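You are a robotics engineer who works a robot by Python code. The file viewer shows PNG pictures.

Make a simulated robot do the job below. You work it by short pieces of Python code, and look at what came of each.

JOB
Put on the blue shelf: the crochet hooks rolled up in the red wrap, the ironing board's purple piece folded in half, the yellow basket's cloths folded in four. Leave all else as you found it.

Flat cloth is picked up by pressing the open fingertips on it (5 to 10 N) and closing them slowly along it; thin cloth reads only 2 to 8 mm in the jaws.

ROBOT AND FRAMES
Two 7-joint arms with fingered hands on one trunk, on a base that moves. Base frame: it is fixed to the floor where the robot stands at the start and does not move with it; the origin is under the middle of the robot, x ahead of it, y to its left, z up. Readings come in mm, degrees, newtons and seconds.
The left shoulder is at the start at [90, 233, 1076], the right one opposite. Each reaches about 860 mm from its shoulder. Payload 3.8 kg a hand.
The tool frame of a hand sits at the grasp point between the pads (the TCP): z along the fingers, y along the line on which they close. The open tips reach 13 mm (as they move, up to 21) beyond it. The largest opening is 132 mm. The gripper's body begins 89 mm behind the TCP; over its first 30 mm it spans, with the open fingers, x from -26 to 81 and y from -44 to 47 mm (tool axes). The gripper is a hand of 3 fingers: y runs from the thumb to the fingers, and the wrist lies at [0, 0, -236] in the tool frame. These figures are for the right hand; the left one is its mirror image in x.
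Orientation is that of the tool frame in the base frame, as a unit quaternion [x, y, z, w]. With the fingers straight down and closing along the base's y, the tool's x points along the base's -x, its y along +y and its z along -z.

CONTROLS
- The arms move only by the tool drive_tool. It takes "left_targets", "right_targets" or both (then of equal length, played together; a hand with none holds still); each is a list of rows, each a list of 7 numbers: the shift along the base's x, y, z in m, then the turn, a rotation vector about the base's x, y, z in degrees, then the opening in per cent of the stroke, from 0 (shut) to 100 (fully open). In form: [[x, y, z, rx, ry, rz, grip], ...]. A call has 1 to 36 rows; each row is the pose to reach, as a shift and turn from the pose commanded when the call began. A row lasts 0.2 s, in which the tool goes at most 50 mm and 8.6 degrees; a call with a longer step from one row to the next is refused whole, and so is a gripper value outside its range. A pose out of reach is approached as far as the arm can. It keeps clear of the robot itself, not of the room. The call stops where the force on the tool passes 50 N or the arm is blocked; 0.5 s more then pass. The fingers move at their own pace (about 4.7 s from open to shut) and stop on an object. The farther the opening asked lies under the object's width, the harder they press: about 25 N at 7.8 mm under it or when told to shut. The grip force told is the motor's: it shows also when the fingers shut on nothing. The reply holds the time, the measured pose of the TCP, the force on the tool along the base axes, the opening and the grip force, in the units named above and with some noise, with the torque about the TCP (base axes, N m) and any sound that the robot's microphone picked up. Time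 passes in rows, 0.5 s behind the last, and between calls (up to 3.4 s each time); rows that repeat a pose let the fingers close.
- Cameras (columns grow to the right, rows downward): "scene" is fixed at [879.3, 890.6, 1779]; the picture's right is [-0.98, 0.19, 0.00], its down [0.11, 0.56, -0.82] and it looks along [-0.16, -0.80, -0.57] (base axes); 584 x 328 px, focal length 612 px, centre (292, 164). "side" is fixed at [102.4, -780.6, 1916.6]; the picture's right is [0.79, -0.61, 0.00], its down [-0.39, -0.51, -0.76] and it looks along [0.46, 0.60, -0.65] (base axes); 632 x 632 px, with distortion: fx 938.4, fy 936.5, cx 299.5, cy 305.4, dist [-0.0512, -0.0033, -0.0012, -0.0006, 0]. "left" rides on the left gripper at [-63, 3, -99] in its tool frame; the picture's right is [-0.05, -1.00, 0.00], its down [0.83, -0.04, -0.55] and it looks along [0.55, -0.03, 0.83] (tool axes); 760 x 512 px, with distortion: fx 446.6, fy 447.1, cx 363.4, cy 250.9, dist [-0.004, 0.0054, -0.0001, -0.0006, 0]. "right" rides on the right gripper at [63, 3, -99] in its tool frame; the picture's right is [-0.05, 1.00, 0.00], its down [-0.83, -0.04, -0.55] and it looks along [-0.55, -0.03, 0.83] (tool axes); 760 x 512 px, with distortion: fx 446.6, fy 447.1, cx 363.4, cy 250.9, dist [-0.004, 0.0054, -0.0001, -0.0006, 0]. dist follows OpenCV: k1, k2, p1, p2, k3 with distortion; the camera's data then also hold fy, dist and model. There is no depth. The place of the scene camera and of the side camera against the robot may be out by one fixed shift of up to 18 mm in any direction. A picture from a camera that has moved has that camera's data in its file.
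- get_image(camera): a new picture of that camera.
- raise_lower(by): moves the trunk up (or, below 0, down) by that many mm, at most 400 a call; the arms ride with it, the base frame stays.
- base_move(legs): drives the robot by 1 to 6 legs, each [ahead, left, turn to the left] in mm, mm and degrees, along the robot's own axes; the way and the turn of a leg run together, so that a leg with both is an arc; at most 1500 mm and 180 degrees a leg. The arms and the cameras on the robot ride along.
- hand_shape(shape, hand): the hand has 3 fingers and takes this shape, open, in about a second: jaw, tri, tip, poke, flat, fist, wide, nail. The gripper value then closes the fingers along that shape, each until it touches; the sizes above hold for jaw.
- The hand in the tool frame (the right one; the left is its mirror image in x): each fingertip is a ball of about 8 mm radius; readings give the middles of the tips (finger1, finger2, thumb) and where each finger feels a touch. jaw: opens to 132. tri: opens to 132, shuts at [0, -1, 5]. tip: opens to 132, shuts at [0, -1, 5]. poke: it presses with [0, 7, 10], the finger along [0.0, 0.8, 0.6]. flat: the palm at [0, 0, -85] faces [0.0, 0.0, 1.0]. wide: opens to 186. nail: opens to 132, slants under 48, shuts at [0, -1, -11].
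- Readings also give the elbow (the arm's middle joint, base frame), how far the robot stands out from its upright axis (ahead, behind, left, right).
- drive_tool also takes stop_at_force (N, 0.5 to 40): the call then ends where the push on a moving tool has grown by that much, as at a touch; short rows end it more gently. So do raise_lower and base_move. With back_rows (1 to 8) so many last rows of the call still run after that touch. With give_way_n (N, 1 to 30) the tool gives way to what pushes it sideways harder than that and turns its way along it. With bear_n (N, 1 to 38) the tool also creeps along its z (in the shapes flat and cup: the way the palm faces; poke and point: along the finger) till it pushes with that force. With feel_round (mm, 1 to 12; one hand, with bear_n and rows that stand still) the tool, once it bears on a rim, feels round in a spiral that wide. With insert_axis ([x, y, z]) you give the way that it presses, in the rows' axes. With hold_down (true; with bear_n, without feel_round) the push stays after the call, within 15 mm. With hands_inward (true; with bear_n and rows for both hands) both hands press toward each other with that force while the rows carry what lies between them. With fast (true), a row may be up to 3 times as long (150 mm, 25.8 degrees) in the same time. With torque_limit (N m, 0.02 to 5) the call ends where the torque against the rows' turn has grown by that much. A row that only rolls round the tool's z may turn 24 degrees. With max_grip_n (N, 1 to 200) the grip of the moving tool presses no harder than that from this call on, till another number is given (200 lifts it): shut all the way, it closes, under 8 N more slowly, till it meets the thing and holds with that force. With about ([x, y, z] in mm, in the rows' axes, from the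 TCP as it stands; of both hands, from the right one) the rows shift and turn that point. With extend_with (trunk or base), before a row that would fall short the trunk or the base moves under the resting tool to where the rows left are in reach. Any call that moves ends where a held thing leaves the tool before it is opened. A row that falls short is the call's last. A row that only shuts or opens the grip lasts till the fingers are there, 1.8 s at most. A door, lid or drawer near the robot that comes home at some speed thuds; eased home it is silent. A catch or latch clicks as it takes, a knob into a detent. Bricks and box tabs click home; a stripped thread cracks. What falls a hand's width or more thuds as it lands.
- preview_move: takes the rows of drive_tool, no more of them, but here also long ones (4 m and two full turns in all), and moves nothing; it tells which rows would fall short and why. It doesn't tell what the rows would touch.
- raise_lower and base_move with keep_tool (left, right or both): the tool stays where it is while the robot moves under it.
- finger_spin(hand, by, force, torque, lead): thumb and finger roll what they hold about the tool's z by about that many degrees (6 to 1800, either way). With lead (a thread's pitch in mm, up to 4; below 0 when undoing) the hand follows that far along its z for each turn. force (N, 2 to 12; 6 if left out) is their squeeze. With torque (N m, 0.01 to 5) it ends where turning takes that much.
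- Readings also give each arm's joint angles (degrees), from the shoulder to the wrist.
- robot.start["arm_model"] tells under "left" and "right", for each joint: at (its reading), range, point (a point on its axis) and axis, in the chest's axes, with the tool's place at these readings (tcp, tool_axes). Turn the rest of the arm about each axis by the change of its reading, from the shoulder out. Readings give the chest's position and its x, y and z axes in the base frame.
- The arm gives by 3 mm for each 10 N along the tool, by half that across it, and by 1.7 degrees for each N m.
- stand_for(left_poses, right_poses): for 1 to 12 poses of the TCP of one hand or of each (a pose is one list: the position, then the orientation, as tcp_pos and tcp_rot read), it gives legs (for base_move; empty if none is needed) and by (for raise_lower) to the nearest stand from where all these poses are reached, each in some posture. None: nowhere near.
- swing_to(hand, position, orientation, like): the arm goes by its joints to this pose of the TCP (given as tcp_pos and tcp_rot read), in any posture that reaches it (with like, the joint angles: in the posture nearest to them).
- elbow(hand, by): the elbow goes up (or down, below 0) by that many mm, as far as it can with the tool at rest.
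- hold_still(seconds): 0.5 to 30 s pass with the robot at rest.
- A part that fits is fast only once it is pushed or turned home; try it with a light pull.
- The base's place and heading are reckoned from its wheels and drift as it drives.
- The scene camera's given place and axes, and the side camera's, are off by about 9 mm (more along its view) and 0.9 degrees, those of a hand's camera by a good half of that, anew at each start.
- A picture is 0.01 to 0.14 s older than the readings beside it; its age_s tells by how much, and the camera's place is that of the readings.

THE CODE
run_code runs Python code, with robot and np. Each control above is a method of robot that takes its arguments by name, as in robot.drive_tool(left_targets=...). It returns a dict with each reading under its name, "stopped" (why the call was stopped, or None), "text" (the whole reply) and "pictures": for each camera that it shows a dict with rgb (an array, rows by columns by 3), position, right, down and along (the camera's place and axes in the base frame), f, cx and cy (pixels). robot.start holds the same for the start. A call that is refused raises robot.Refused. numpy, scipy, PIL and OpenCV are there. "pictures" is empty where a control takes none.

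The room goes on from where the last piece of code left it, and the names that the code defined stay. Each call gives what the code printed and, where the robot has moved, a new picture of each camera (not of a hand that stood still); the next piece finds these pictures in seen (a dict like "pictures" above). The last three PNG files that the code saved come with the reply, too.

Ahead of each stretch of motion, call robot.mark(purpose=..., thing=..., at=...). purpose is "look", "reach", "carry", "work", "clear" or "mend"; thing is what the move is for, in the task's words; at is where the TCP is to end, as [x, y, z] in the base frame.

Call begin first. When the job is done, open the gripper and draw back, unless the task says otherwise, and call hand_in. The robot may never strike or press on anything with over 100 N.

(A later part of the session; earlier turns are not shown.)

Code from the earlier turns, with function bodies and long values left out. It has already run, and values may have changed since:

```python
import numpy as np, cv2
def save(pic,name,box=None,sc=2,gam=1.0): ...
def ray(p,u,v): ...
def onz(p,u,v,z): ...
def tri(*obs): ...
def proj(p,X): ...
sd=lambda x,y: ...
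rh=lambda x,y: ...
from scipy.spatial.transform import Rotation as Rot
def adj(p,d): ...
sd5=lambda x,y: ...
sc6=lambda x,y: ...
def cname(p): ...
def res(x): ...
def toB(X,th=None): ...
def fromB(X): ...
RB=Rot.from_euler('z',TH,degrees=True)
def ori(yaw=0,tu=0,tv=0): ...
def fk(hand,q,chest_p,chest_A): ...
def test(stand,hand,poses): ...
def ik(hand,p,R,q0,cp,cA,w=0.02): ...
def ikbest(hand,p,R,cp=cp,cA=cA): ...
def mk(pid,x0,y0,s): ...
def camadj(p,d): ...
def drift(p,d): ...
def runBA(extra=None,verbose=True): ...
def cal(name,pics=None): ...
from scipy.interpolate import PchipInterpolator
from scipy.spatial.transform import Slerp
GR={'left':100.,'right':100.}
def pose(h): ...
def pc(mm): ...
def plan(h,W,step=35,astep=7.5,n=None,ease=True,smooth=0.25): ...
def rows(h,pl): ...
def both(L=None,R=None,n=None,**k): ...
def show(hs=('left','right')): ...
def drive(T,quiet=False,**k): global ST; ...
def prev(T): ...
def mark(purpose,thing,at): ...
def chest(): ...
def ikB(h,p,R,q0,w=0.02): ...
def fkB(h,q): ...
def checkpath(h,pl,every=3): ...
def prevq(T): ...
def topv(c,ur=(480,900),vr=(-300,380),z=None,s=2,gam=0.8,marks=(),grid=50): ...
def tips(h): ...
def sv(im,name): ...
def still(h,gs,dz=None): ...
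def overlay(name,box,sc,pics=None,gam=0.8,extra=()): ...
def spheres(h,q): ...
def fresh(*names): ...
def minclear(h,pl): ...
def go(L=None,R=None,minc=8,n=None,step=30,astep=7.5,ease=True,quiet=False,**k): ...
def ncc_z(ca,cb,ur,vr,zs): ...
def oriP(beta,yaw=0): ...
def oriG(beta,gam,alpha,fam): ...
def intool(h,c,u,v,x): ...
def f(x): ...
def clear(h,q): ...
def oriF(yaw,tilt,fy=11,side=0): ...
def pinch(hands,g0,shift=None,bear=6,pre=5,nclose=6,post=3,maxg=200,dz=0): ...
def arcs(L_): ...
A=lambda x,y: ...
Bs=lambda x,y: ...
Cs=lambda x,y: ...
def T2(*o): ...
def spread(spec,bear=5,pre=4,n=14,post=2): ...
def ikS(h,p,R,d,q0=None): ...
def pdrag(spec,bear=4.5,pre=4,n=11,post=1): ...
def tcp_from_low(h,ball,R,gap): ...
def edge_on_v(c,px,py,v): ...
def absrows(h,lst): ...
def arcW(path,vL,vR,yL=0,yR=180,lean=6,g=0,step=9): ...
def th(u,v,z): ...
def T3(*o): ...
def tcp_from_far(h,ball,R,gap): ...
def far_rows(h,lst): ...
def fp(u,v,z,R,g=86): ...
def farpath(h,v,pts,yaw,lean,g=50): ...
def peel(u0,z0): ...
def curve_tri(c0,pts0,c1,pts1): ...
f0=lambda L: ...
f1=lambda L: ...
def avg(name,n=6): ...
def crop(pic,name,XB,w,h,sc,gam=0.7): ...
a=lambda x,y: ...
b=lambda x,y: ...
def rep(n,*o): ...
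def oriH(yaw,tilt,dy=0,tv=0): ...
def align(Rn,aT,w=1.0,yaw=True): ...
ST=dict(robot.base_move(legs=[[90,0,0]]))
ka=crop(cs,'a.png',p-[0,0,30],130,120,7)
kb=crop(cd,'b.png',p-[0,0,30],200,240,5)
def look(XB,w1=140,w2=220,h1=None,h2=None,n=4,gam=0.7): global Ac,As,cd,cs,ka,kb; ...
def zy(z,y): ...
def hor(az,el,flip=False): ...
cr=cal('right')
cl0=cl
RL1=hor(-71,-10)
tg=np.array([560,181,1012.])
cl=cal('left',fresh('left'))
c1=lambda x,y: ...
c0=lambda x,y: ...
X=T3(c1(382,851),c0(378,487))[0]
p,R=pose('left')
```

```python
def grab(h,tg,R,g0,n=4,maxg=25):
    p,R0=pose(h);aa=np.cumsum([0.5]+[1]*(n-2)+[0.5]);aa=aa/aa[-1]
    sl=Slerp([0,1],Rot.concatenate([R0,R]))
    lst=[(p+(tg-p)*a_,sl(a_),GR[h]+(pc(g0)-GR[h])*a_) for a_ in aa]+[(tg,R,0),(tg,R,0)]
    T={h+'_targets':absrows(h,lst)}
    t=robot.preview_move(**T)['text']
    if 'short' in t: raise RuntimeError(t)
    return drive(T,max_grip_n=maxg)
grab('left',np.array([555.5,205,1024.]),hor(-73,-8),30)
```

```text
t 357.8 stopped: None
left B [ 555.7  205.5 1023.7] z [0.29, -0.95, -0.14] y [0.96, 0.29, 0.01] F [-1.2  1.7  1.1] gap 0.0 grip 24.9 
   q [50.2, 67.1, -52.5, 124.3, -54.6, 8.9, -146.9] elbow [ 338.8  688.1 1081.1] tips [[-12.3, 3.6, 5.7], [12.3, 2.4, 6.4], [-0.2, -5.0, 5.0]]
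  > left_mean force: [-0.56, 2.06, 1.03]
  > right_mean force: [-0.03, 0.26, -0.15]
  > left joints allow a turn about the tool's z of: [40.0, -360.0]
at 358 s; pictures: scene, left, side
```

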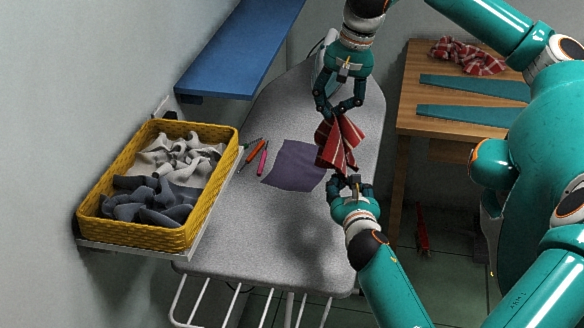

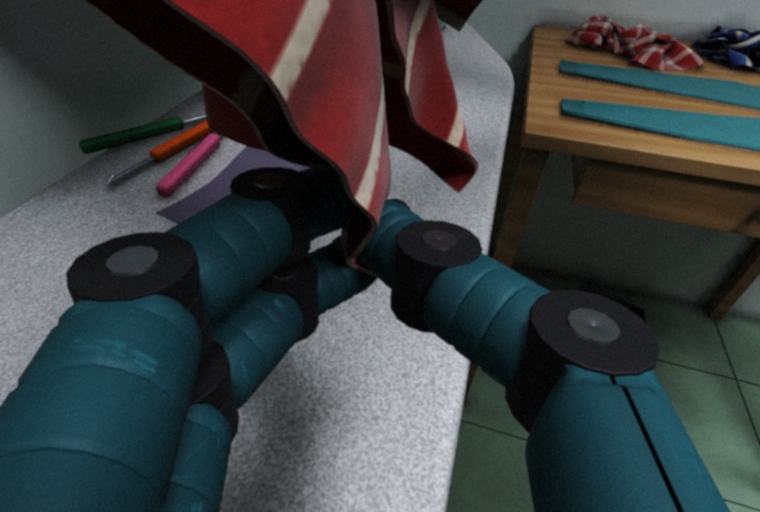

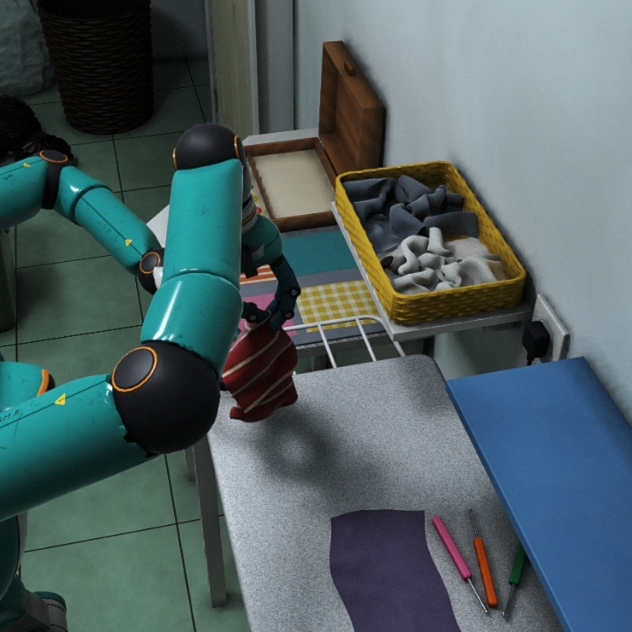

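```python
pL,RL0=pose('left');pR,RR0=pose('right')
RLe=hor(-78,-25,True)
# roll by -180 about the tool's z while pitching
def rollpath(R0,R1,ang,a):
    Rr=R0*Rot.from_rotvec([0,0,np.radians(ang)]);d=(R1*Rr.inv()).as_rotvec()
    return Rot.from_rotvec(d*a)*R0*Rot.from_rotvec([0,0,np.radians(ang*a)])
N=28
vv=np.ones(N);vv[[0,-1]]=0.45;vv[[1,-2]]=0.85;aa=np.cumsum(vv)/vv.sum()
PL=PchipInterpolator([0,0.25,0.5,0.75,1],[pL,[556,245,1110],[558,262,1190],[560,268,1230],[562,268,1238]])
PR=PchipInterpolator([0,0.25,0.5,0.7,1],[pR,[590,135,1175],[588,120,1170],[582,95,1150],[560,40,1110]])
RRe=hor(70,-35,True);sl=Slerp([0,0.45,1],Rot.concatenate([RR0,ori(0,12,10),RRe]))
lL=[(PL(a_),rollpath(RL0,RLe,-180,a_),0) for a_ in aa]
lR=[(PR(a_),sl(a_),0 if a_<0.43 else pc(45)) for a_ in aa]
print([int(np.linalg.norm(x[0]-y[0])) for x,y in zip(lL,lR)])
T={'left_targets':absrows('left',lL),'right_targets':absrows('right',lR)}
print(robot.preview_move(**T)['text'][:300])
def tri3(l): return np.array([x[0] for x in l]),Rot.concatenate([x[1] for x in l]),None
print(minclear('left',tri3(lL)),minclear('right',tri3(lR)))
def handdist(lL,lR):
    qL=np.array(ST['left_joint angles']);qR=np.array(ST['right_joint angles']);out=[]
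    for x,y in zip(lL,lR):
        qL,_=ikB('left',x[0],x[1],qL);qR,_=ikB('right',y[0],y[1],qR)
        out.append(int(min(np.linalg.norm(c-d)-r_-s_ for c,r_,_ in spheres('left',qL) for d,s_,_ in spheres('right',qR))))
    return out,np.round(qL),np.round(qR)
print(handdist(lL,lR))
```

```text
[151, 145, 140, 137, 134, 133, 132, 131, 131, 132, 134, 137, 141, 146, 152, 160, 168, 178, 187, 195, 203, 212, 220, 229, 239, 248, 256, 261]
every row is in reach
left fingertips at the last pose, as now bent (base frame): [[619.0, 21.0, 1226.0], [617.0, 10.0, 1247.0], [626.0, 14.0, 1237.0]]
right fingertips at the last pose, as now bent (base frame): [[540.0, -186.0, 1118.0], [531.0, -196.0, 1099.0], [526.0, -185.0, 1110.0]]
((154, 'fing', 'bshelf', 0), 0.0) ((149, 'fing', 'basket', 0), 0.0)
([116, 111, 106, 103, 100, 99, 98, 98, 97, 98, 94, 90, 91, 98, 106, 113, 119, 126, 135, 145, 156, 168, 180, 193, 205, 215, 223, 228], array([126.,  90., -97., 116., -18.,  37.,  37.]), array([  77.,   94.,  -56.,  123.,  -49.,   40., -125.]))
at 358 s; pictures: scene, side
```

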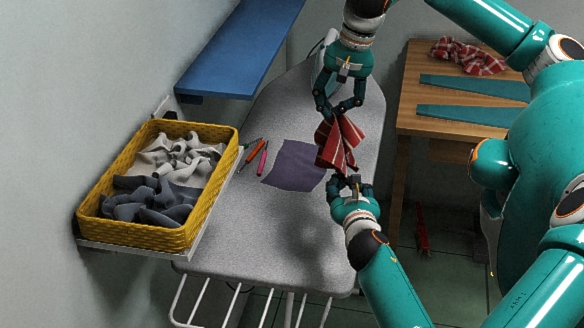

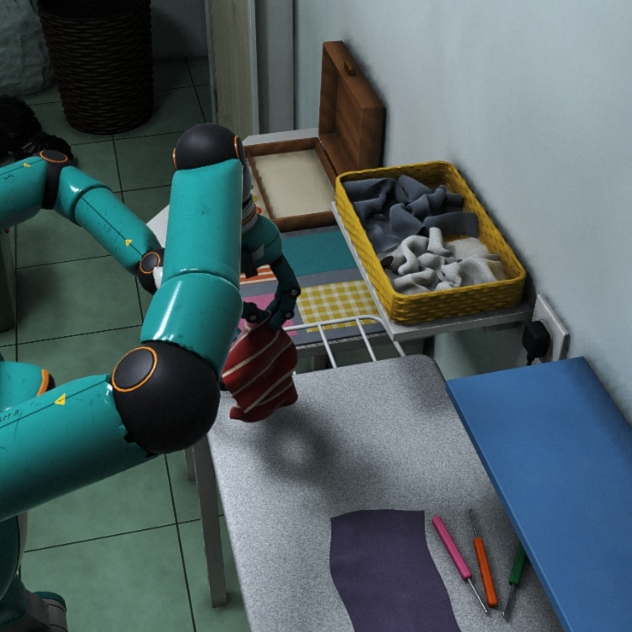

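```python
lR=[(PR(a_),sl(a_),0 if a_<0.40 else pc(45)) for a_ in aa]
T={'left_targets':absrows('left',lL),'right_targets':absrows('right',lR)}
mark('mend','red wrap',[562,268,1238])
drive(T)
p,_=pose('left');look(p-[0,20,160],w1=170,w2=260)
```

```text
t 363.9 stopped: None
left B [ 562.2  267.7 1237.7] z [0.19, -0.89, -0.42] y [-0.98, -0.21, 0.0] F [-0.8  1.4  1. ] gap 0.0 grip 25.2 
   q [128.2, 89.8, -99.7, 115.9, -16.8, 36.7, 36.3] elbow [ 302.9  685.8 1331. ] tips [[-12.7, 2.6, 4.8], [12.2, 3.0, 6.2], [0.8, -3.6, 4.0]]
right B [ 560.8   39.3 1109.9] z [0.28, 0.77, -0.57] y [0.94, -0.34, 0.0] F [-0.1  0.4  0. ] gap 44.9 grip 0.0 
   q [75.7, 93.5, -54.5, 122.9, -50.3, 40.1, -124.3] elbow [ 275.5 -346.5 1240. ] tips [[12.4, 29.5, 4.8], [-11.5, 30.0, 5.4], [-0.5, -32.8, 3.8]]
  > left joints allow a turn about the tool's z of: [250.0, -170.0]
  > right joints allow a turn about the tool's z of: [340.0, -50.0]
at 365 s; pictures: scene, right, left, side, a.png, b.png
```

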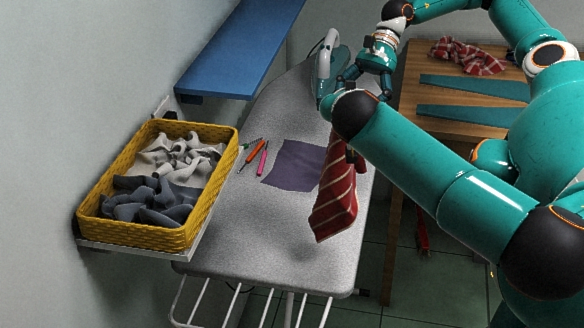

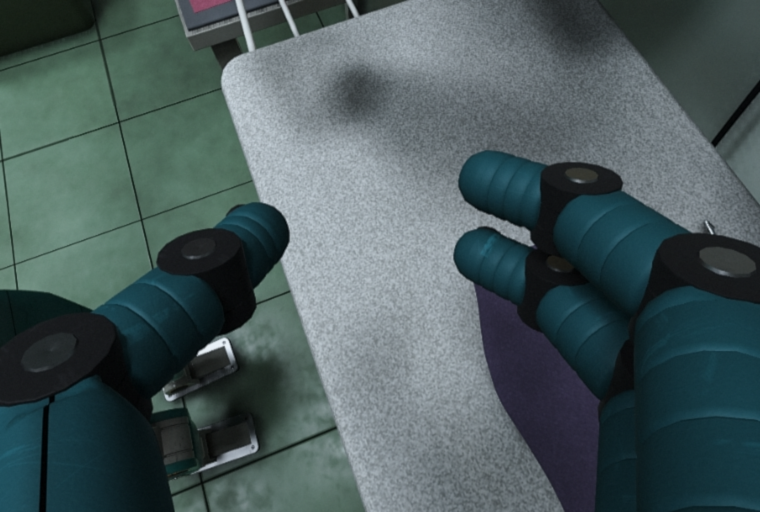

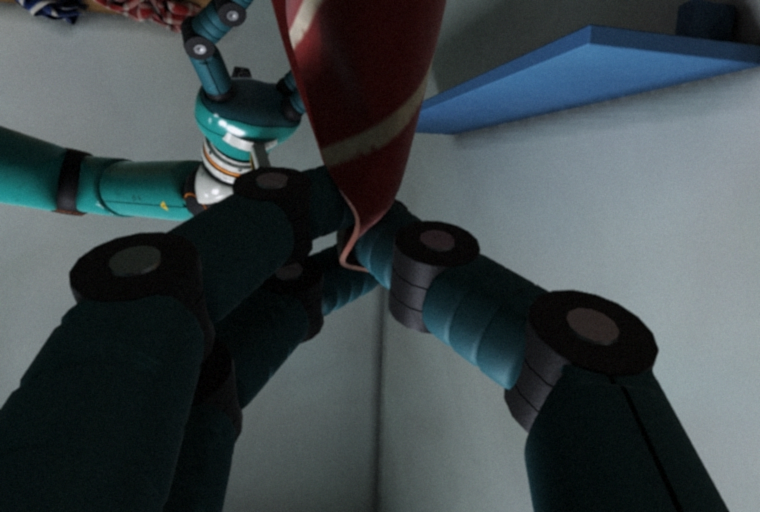

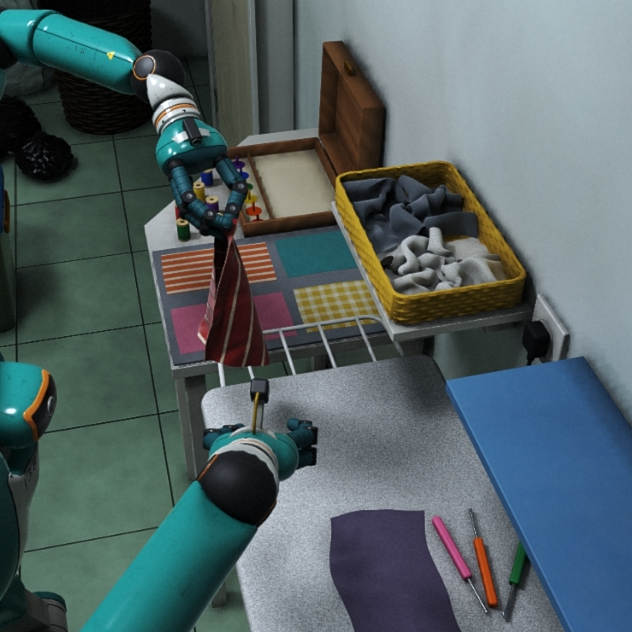

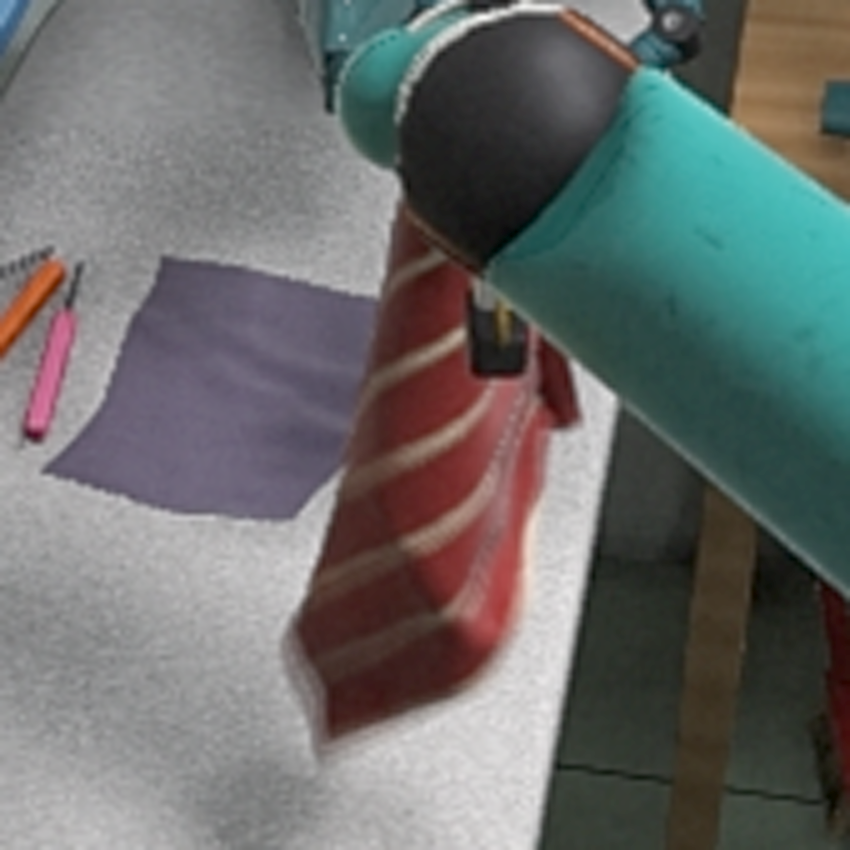

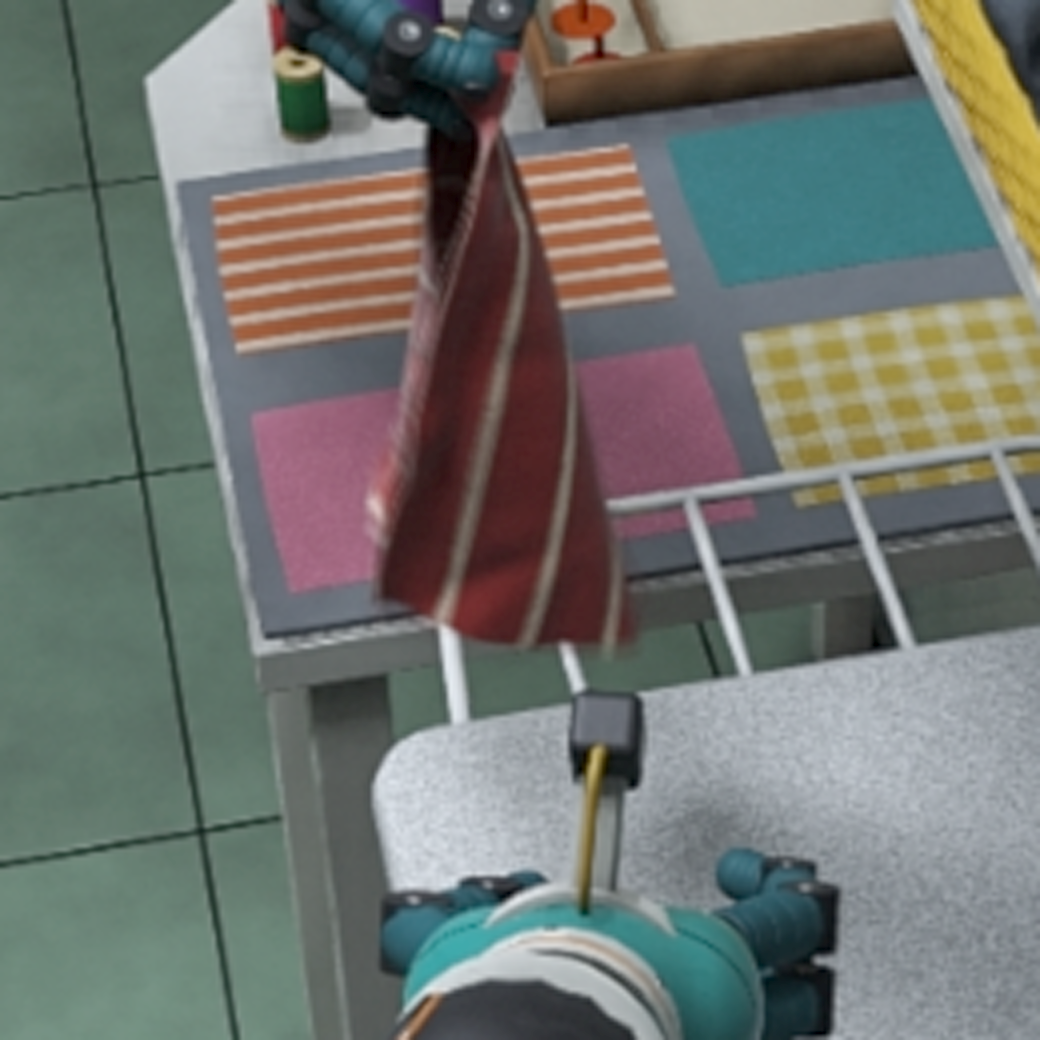

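```python
look(np.array([545,230,1060]),w1=90,w2=130,n=3)
print(ka,kb)
```

```text
(302, 131, 11) (164, 292, 8)
at 367 s; pictures: a.png, b.png
```

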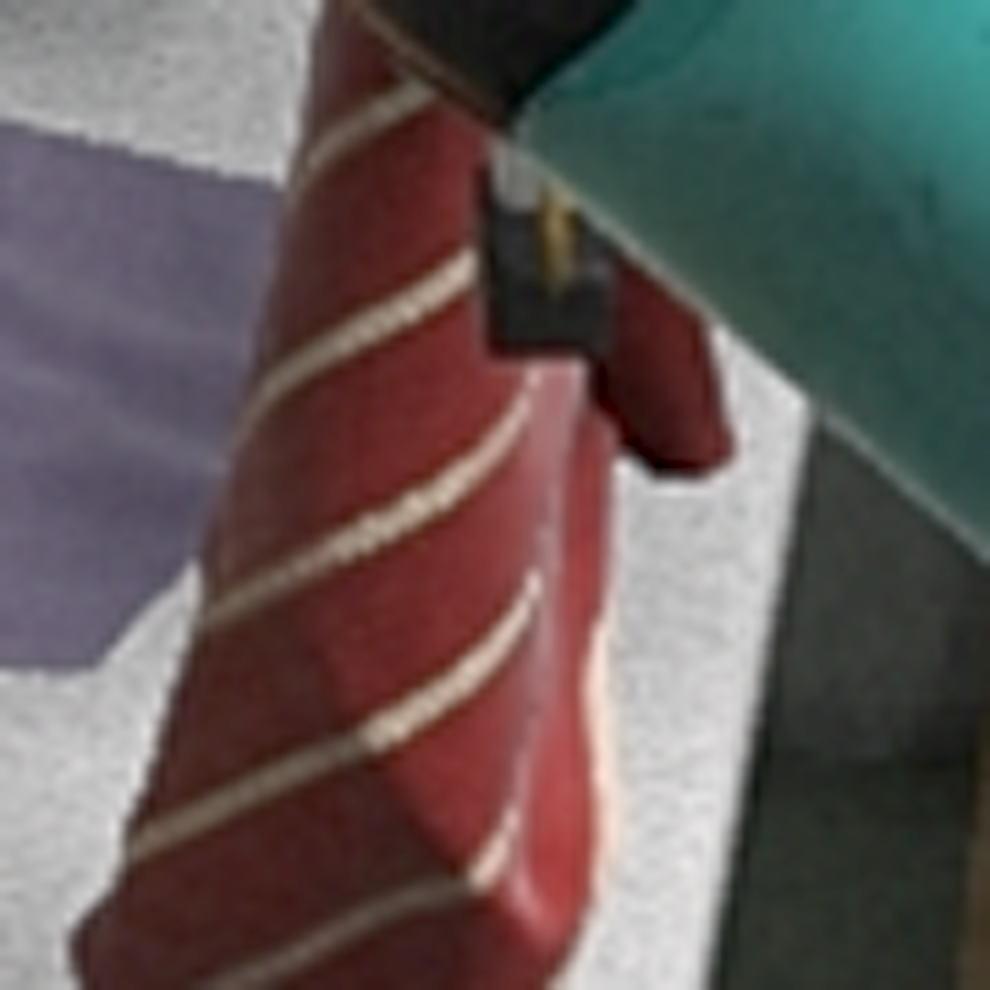

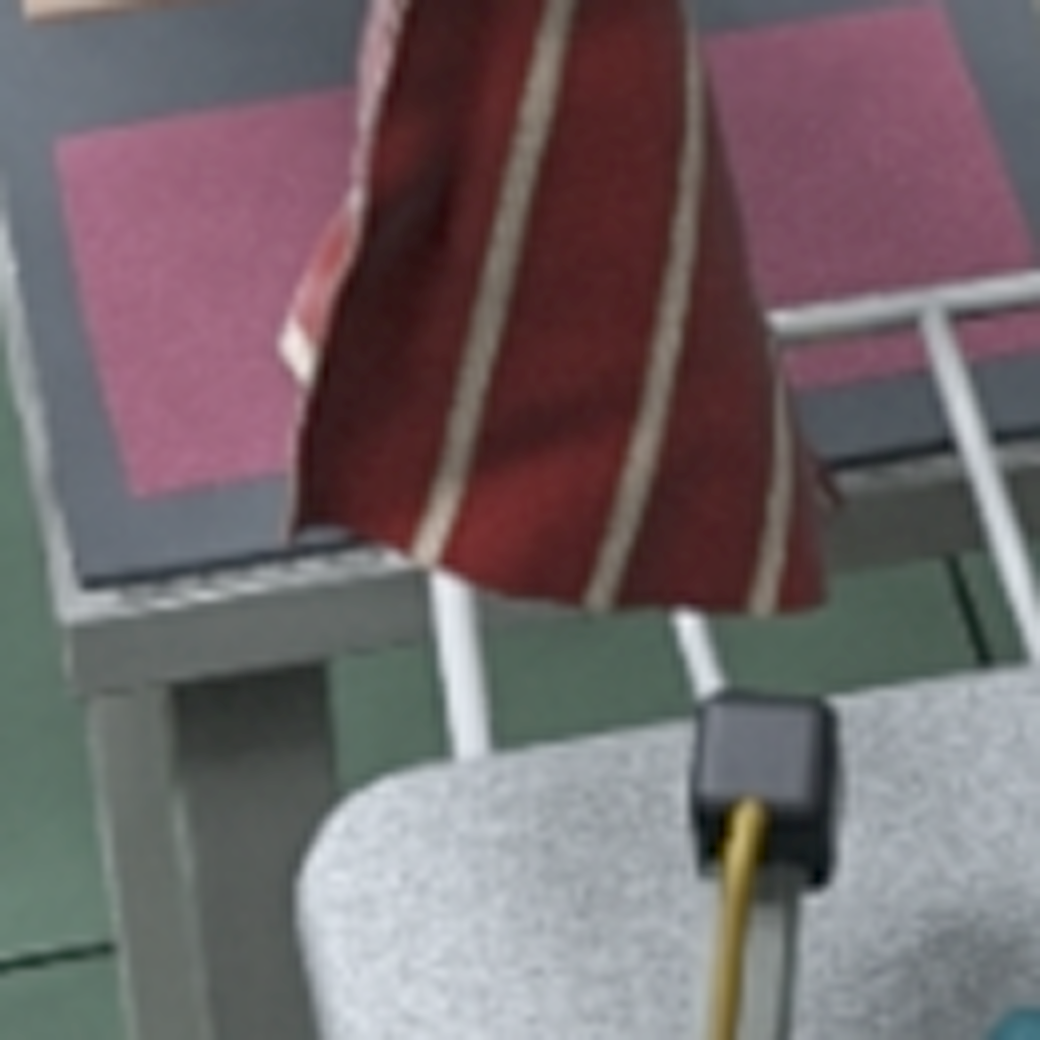

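```python
print('corner',T3(a(733,450),b(288,543)))
print('edge up',T3(a(712,320),b(310,400)))
pL,_=pose('left')
def onsphere(obs,C,r):
    o,d=ray(*obs);o=toB(o);d=RB.inv().apply(d);bq=d@(o-C);cq=(o-C)@(o-C)-r*r;D=bq*bq-cq
    return [(o+d*(-bq+s_*np.sqrt(max(D,0)))).round(0) for s_ in(-1,1)]
print(np.linalg.norm(T3(a(733,450),b(288,543))[0]-pL))
Xc=T3(a(733,450),b(288,543))[0]
for px,r_ in (((426,562),27),((597,610),58),((765,612),90)):
    print(px,onsphere(b(*px),Xc,r_))
for px in ((665,478),(615,440)):
    for pb in ((330,530),(380,548),(426,562),(500,595),(597,610)):
        print(px,pb,T3(a(*px),b(*pb)))
```

```text
corner (array([ 506. ,  222.2, 1071.2]), [0.0, 0.0])
edge up (array([ 511.6,  224.2, 1099.6]), [0.2, 0.2])
181.52394042372916
(426, 562) [array([ 526.,  206., 1078.]), array([ 529.,  227., 1057.])]
(597, 610) [array([ 550.,  186., 1080.]), array([ 556.,  225., 1042.])]
(765, 612) [array([ 574.,  167., 1092.]), array([ 585.,  231., 1030.])]
(665, 478) (330, 530) (array([ 515.3,  227.9, 1067.4]), [1.7, 1.7])
(665, 478) (380, 548) (array([ 519.2,  224. , 1064.9]), [1.9, 1.9])
(665, 478) (426, 562) (array([ 522.8,  220.8, 1062.9]), [5.2, 5.2])
(665, 478) (500, 595) (array([ 528.4,  214.1, 1058.7]), [10.5, 10.5])
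(665, 478) (597, 610) (array([ 536.1,  208.9, 1056.1]), [17.8, 17.8])
(615, 440) (330, 530) (array([ 519.9,  224.5, 1071.2]), [6.7, 6.7])
(615, 440) (380, 548) (array([ 523.7,  220.6, 1068.7]), [3.1, 3.1])
(615, 440) (426, 562) (array([ 527.3,  217.3, 1066.7]), [0.2, 0.2])
(615, 440) (500, 595) (array([ 533. ,  210.6, 1062.5]), [5.4, 5.4])
(615, 440) (597, 610) (array([ 540.7,  205.4, 1059.9]), [12.7, 12.7])
at 367 s; pictures: none, as the robot has not moved
```

```python
tg=np.array([524,217,1086.])
for az,el in ((30,-35),(20,-40),(10,-45)):
    Rg=hor(az,el,True);pre=tg-Rg.apply([0,0,60])
    W=[(np.array([500,100,1125]),Slerp([0,1],Rot.concatenate([pose('right')[1],Rg]))(0.6),pc(42)),(pre,Rg,pc(42)),(tg,Rg,None)]
    t=robot.preview_move(**both(R=W))['text'];print(az,el,t[:260])
    pl=plan('right',W);pL,RL_=pose('left')
    print(handdist([(pL,RL_)]*len(pl[0]),list(zip(pl[0],pl[1]))))
```

```text
30 -35 right hand would fall short: row 4, 5, 6, 7, 8, 9, 10 (row 4: joint 4 at its end (1 is at the shoulder); short by 20.0 mm and 5.0 degrees; another posture of the arm reaches the last pose; with extend_with the robot looks for a place from which the rows are in
([222, 210, 195, 175, 144, 112, 84, 73, 77, 79], array([ 128.,   90., -100.,  116.,  -17.,   37.,   36.]), array([  72.,   26.,  -42.,  142., -148.,  110.,  -29.]))
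20 -40 right hand would fall short: row 5, 6, 7, 8, 9, 10, 11 (row 5: joint 4 at its end (1 is at the shoulder); short by 22.0 mm and 7.0 degrees; another posture of the arm reaches the last pose; with extend_with the robot looks for a place from which the rows are i
([224, 215, 203, 187, 161, 128, 103, 83, 78, 69, 66], array([ 128.,   90., -100.,  116.,  -17.,   37.,   36.]), array([  94.,   34.,  -58.,  137., -133.,  106.,   -1.]))
10 -45 right hand would fall short: row 5, 6, 7, 8, 9, 10, 11, 12 (row 5: joint 4 at its end (1 is at the shoulder); short by 16.0 mm and 6.0 degrees; another posture of the arm reaches the last pose; with extend_with the robot looks for a place from which the rows a
([225, 218, 209, 194, 171, 147, 119, 101, 77, 62, 56, 54], array([ 128.,   90., -100.,  116.,  -17.,   37.,   36.]), array([ 103.,   33.,  -63.,  131., -122.,  107.,   12.]))
at 367 s; pictures: scene, side
```

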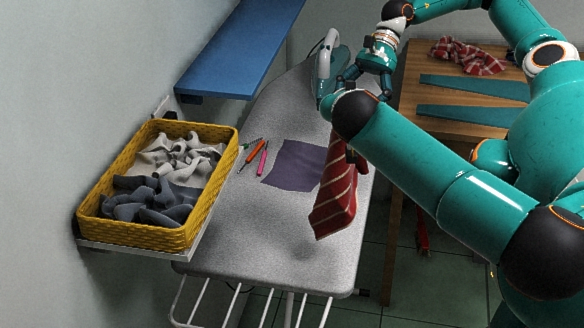

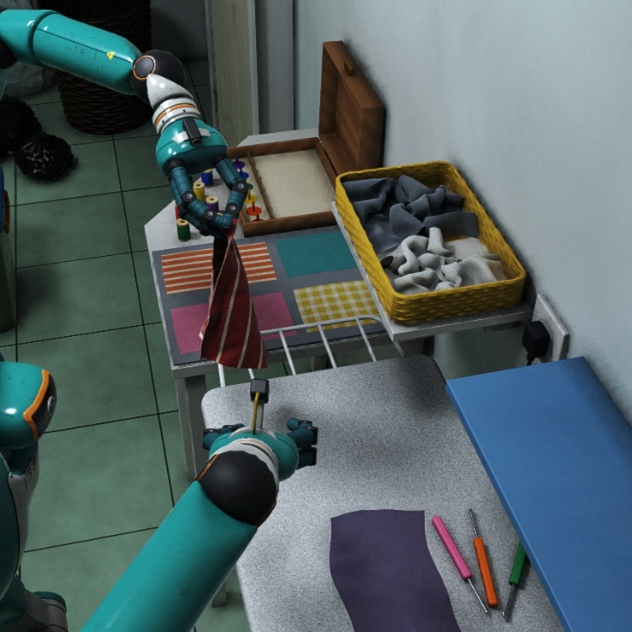

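```python
pL,RL0=pose('left');Z=Rot.from_euler('z',32,degrees=True)
nL=np.array([640,262,1238.]);tg=nL+Z.apply(np.array([524,217,1086.])-pL)
Rg=hor(42,-33,True);pre=tg-Rg.apply([0,0,70])
WL=[(nL,Z*RL0,0)];WR=[(pre,Rg,pc(42))]
mark('reach','red wrap corner',tg)
go(L=WL,R=WR,step=14,astep=4)
look(tg,w1=110,w2=150,n=2);print(ka,kb,tg)
```

```text
left clear (147, 'fing', 'basket', 9) ikerr 0.4
right clear (165, 'fing', 'bshelf', 10) ikerr 0.0
t 369.9 stopped: None
left B [ 640.3  262.5 1238.7] z [0.63, -0.65, -0.42] y [-0.72, -0.7, 0.01] F [-2.4  2.   1. ] gap 0.0 grip 24.8 
   q [166.4, 71.3, -145.6, 121.1, -44.4, 0.5, 87.6] elbow [ 282.3  603.4 1442.9] tips [[-12.7, 2.6, 4.8], [12.2, 3.0, 6.2], [0.3, -3.3, 3.9]]
right B [ 591.   159.7 1125.5] z [0.62, 0.56, -0.55] y [0.67, -0.74, -0.0] F [-0.2  0.5  0. ] gap 43.3 grip 0.0 
   q [94.5, 69.1, -63.2, 134.3, -122.3, 54.0, -30.3] elbow [ 396.  -267.5 1240.1] tips [[12.4, 29.5, 4.8], [-11.5, 30.0, 5.4], [0.1, -31.2, 4.3]]
  > left joints allow a turn about the tool's z of: [300.0, -290.0]
  > right joints allow a turn about the tool's z of: [250.0, -200.0]
(250, 95, 9) (225, 272, 7) [ 634.4  198.8 1086.3]
at 370 s; pictures: scene, right, left, side, a.png, b.png
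```

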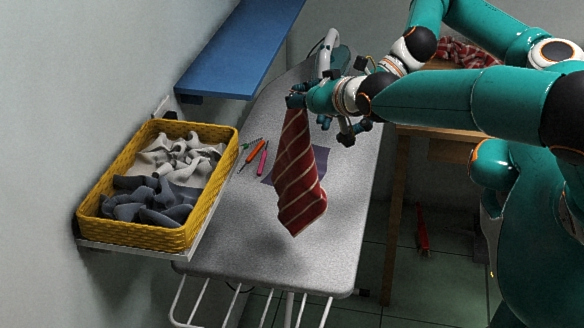

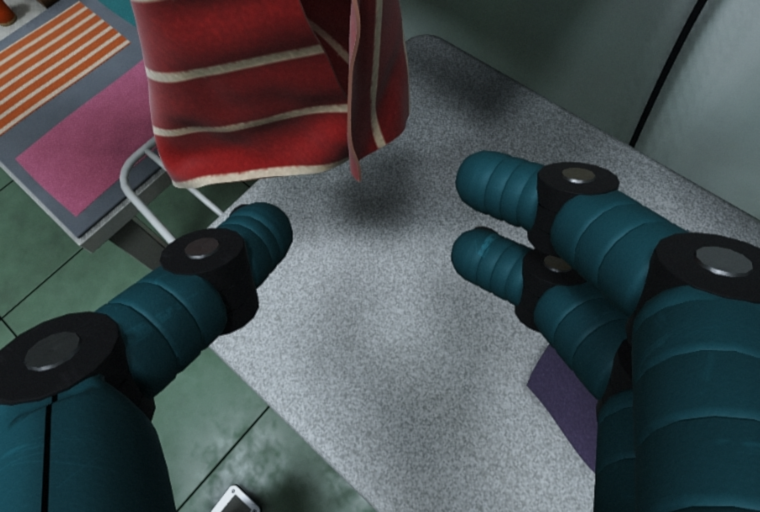

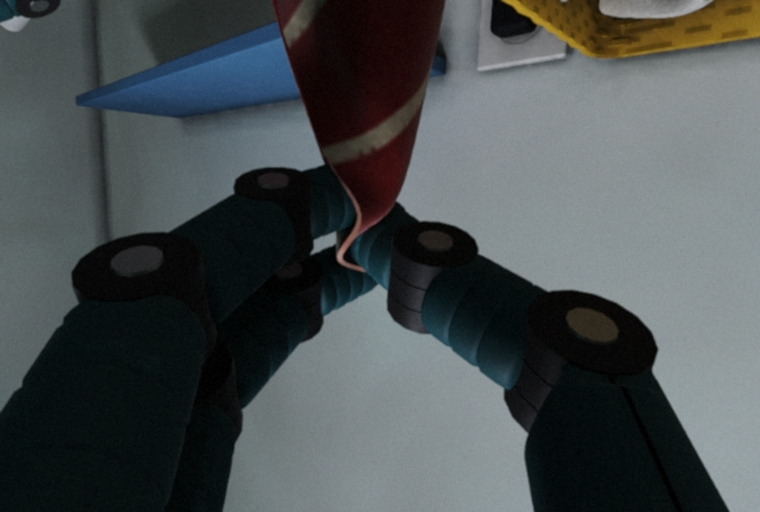

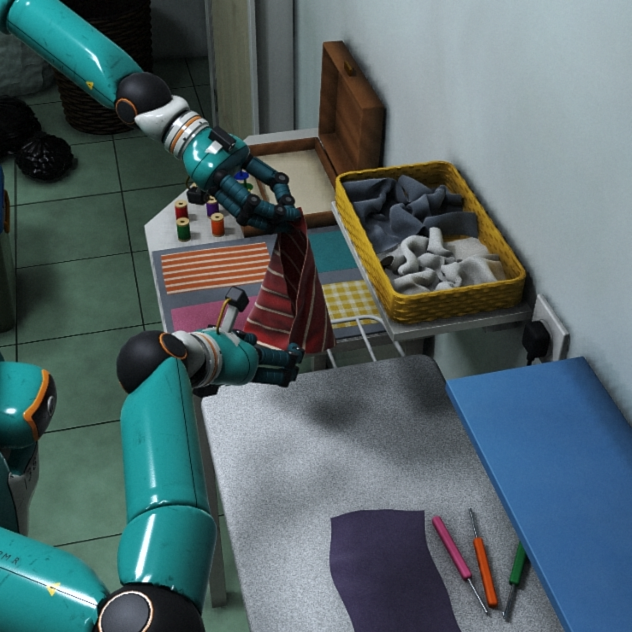

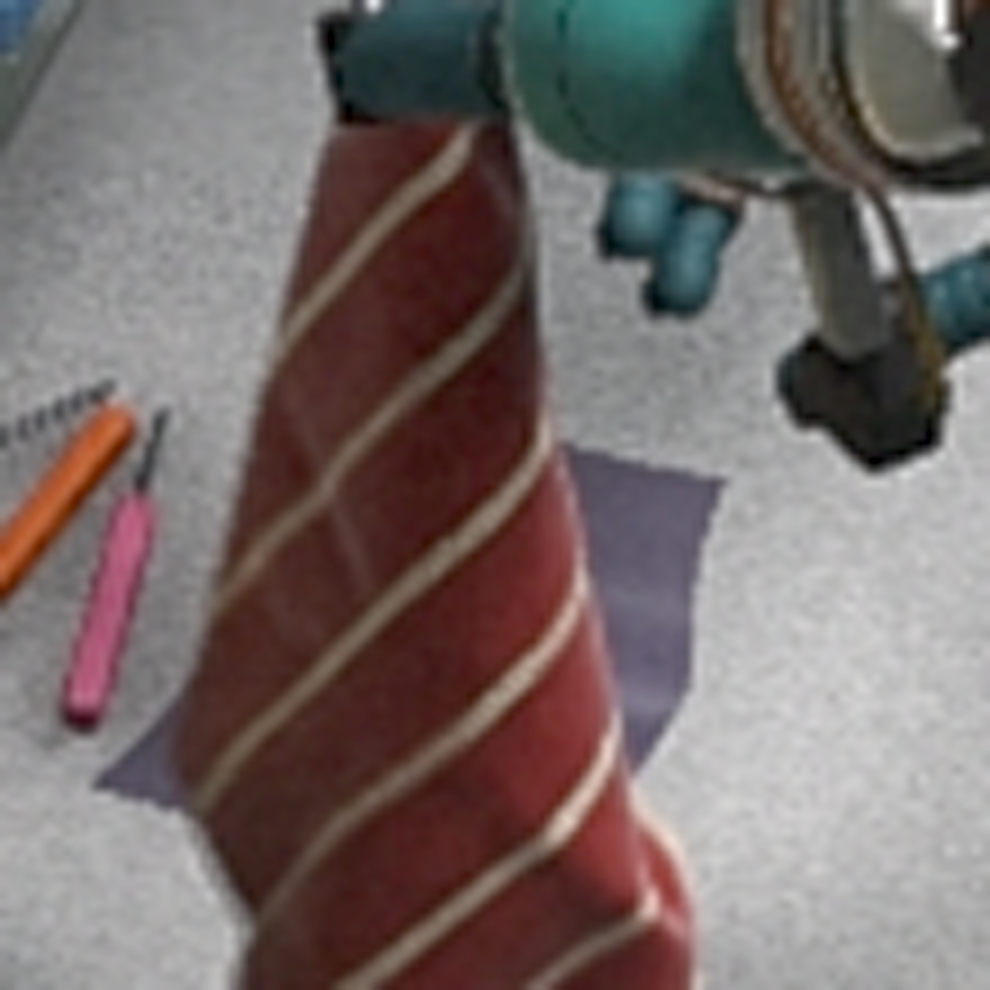

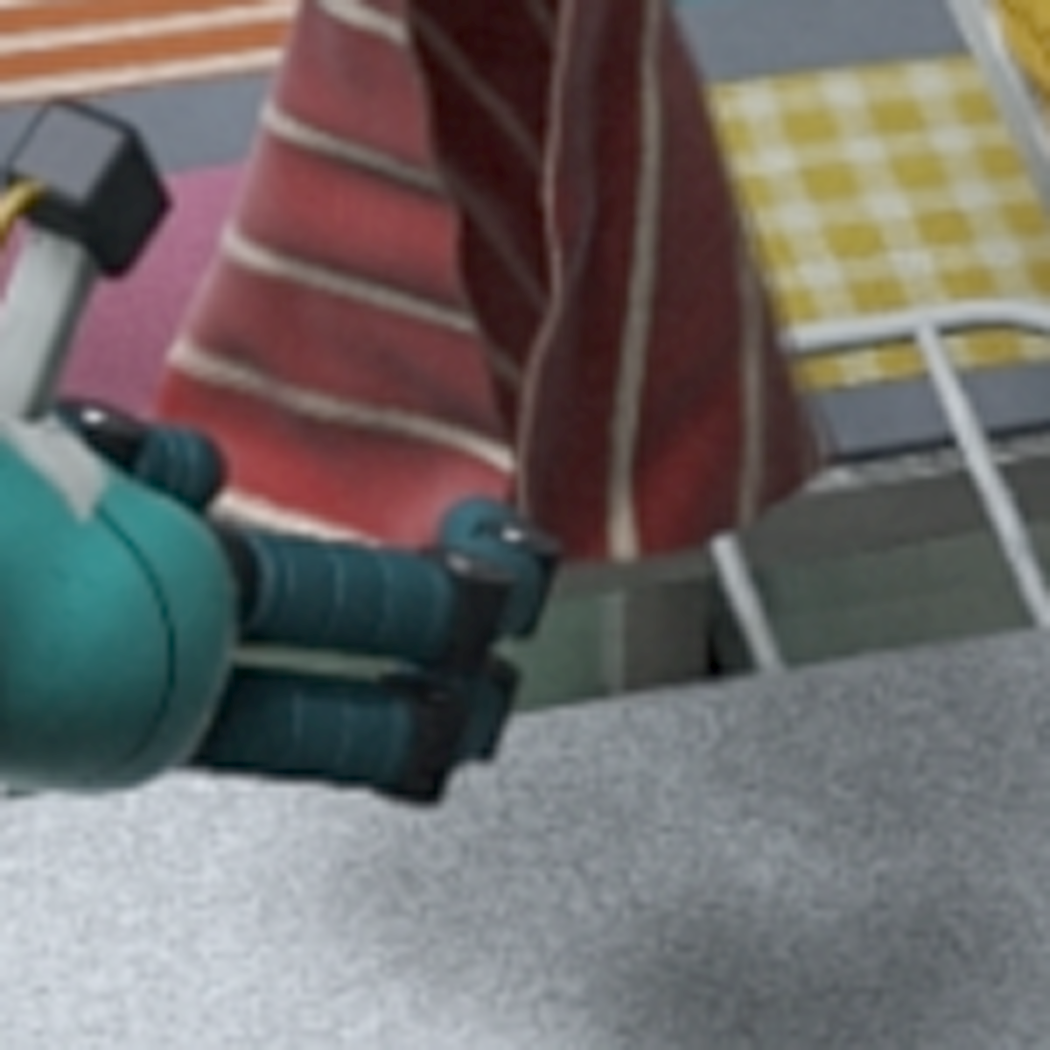

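```python
look(tg,w1=110,w2=150,n=2)
cr=cal('right',fresh('right'));save(cr,'c.png',box=(290,0,450,200),sc=5,gam=0.7)
S1=T3((cr,381,146),b(623,558));print('stripe end',S1)
print('corner on sphere',onsphere((cr,360,181),S1[0],27), 'pred',nL+Z.apply(np.array([506,222.2,1071.2])-np.array([562.2,267.7,1237.7])))
```

```text
stripe end (array([ 651.4,  205.1, 1065.8]), [3.9, 3.9])
corner on sphere [array([ 626.,  197., 1069.]), array([ 638.,  208., 1043.])] pred [ 616.5  193.6 1071.5]
at 373 s; pictures: a.png, b.png, c.png
```

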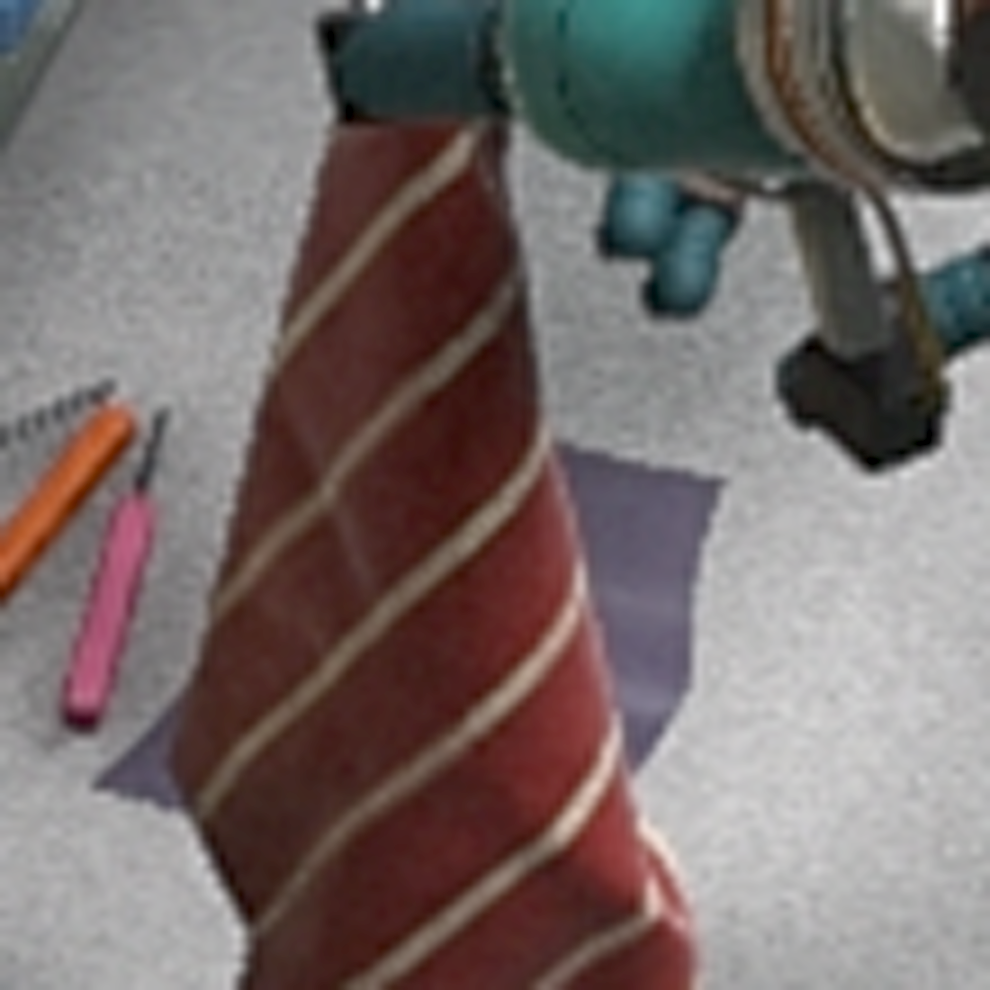

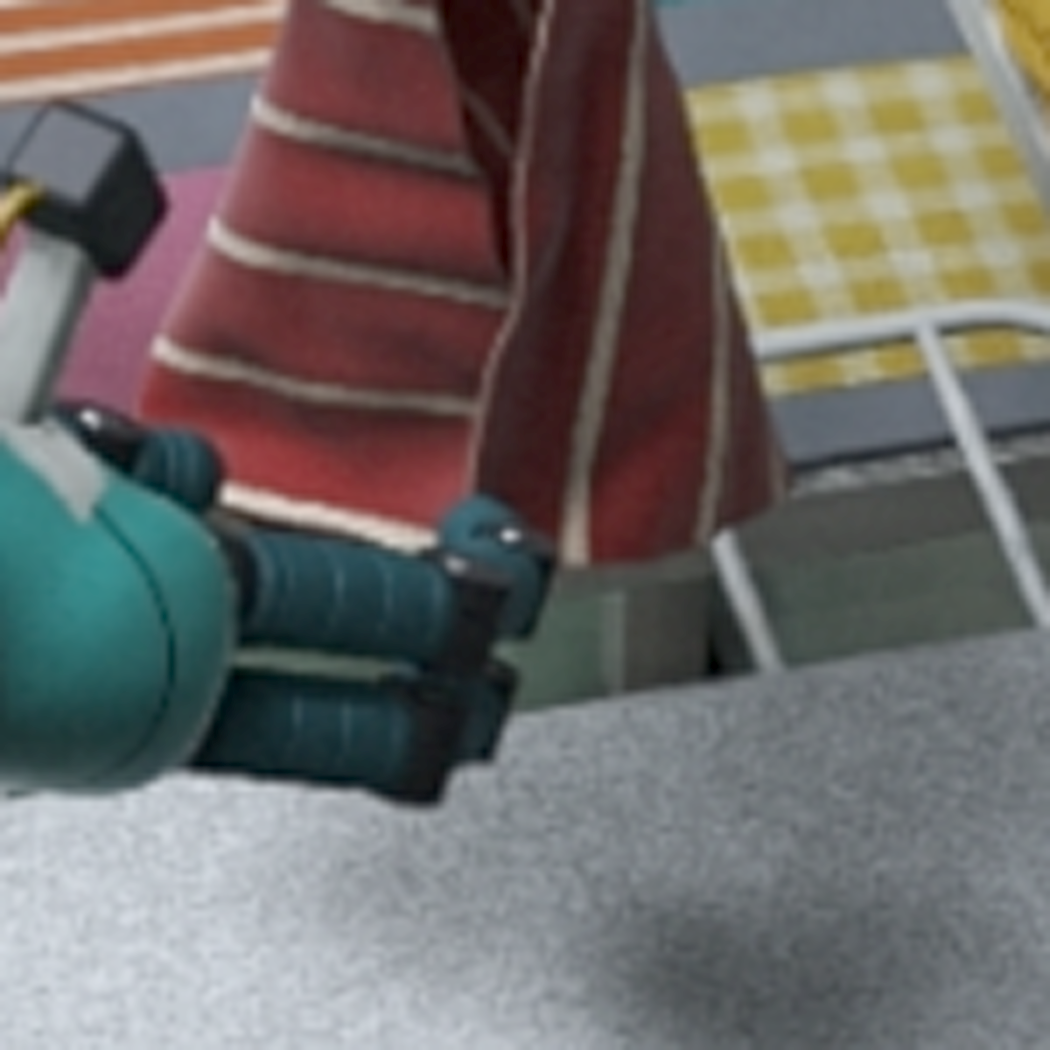

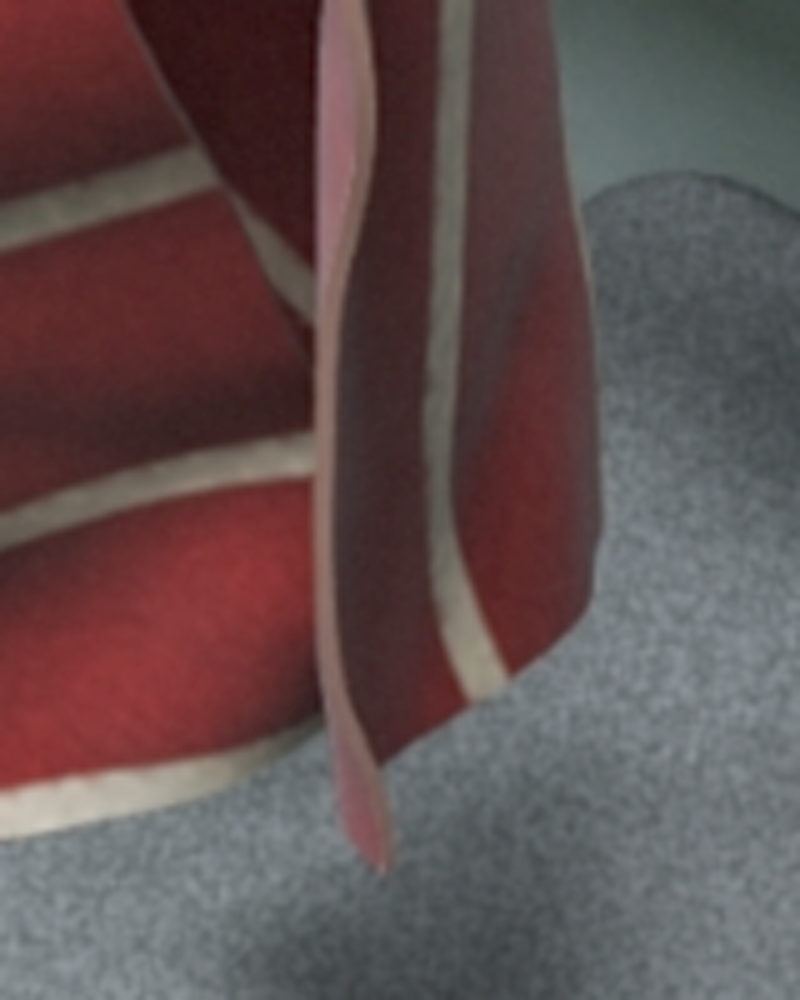

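```python
S1=T3((cr,388,138.4),b(573,565));print('stripe end',S1)
Xc=onsphere((cr,366.5,174.5),S1[0],27)[0];print(Xc)
e1=(S1[0]-Xc)/np.linalg.norm(S1[0]-Xc);e2=np.array([0.1,0.2,0.97])
G=Xc+e1*17+e2*18;print(G)
Rg=hor(38,-33,True)
grab('right',G-Rg.apply([0,0,4.5]),Rg,30,n=5)
```

```text
stripe end (array([ 642.4,  195.1, 1080.5]), [1.2, 1.2])
[ 620.  187. 1092.]
[ 636.2  195.8 1102.1]
t 375.7 stopped: None
right B [ 632.8  193.6 1104.2] z [0.66, 0.52, -0.54] y [0.62, -0.79, -0.0] F [-0.2  0.5 -0.1] gap 0.0 grip 25.1 
   q [94.6, 58.6, -67.0, 125.7, -130.4, 57.3, -26.4] elbow [ 433.1 -224.8 1222. ] tips [[11.7, 5.6, 6.6], [-11.9, 3.7, 6.9], [-0.1, -7.4, 5.7]]
  > left_mean force: [-1.31, 2.79, 1.01]
  > right_mean force: [0.07, 0.52, -0.16]
  > right joints allow a turn about the tool's z of: [260.0, -210.0]
at 376 s; pictures: scene, right, side
```

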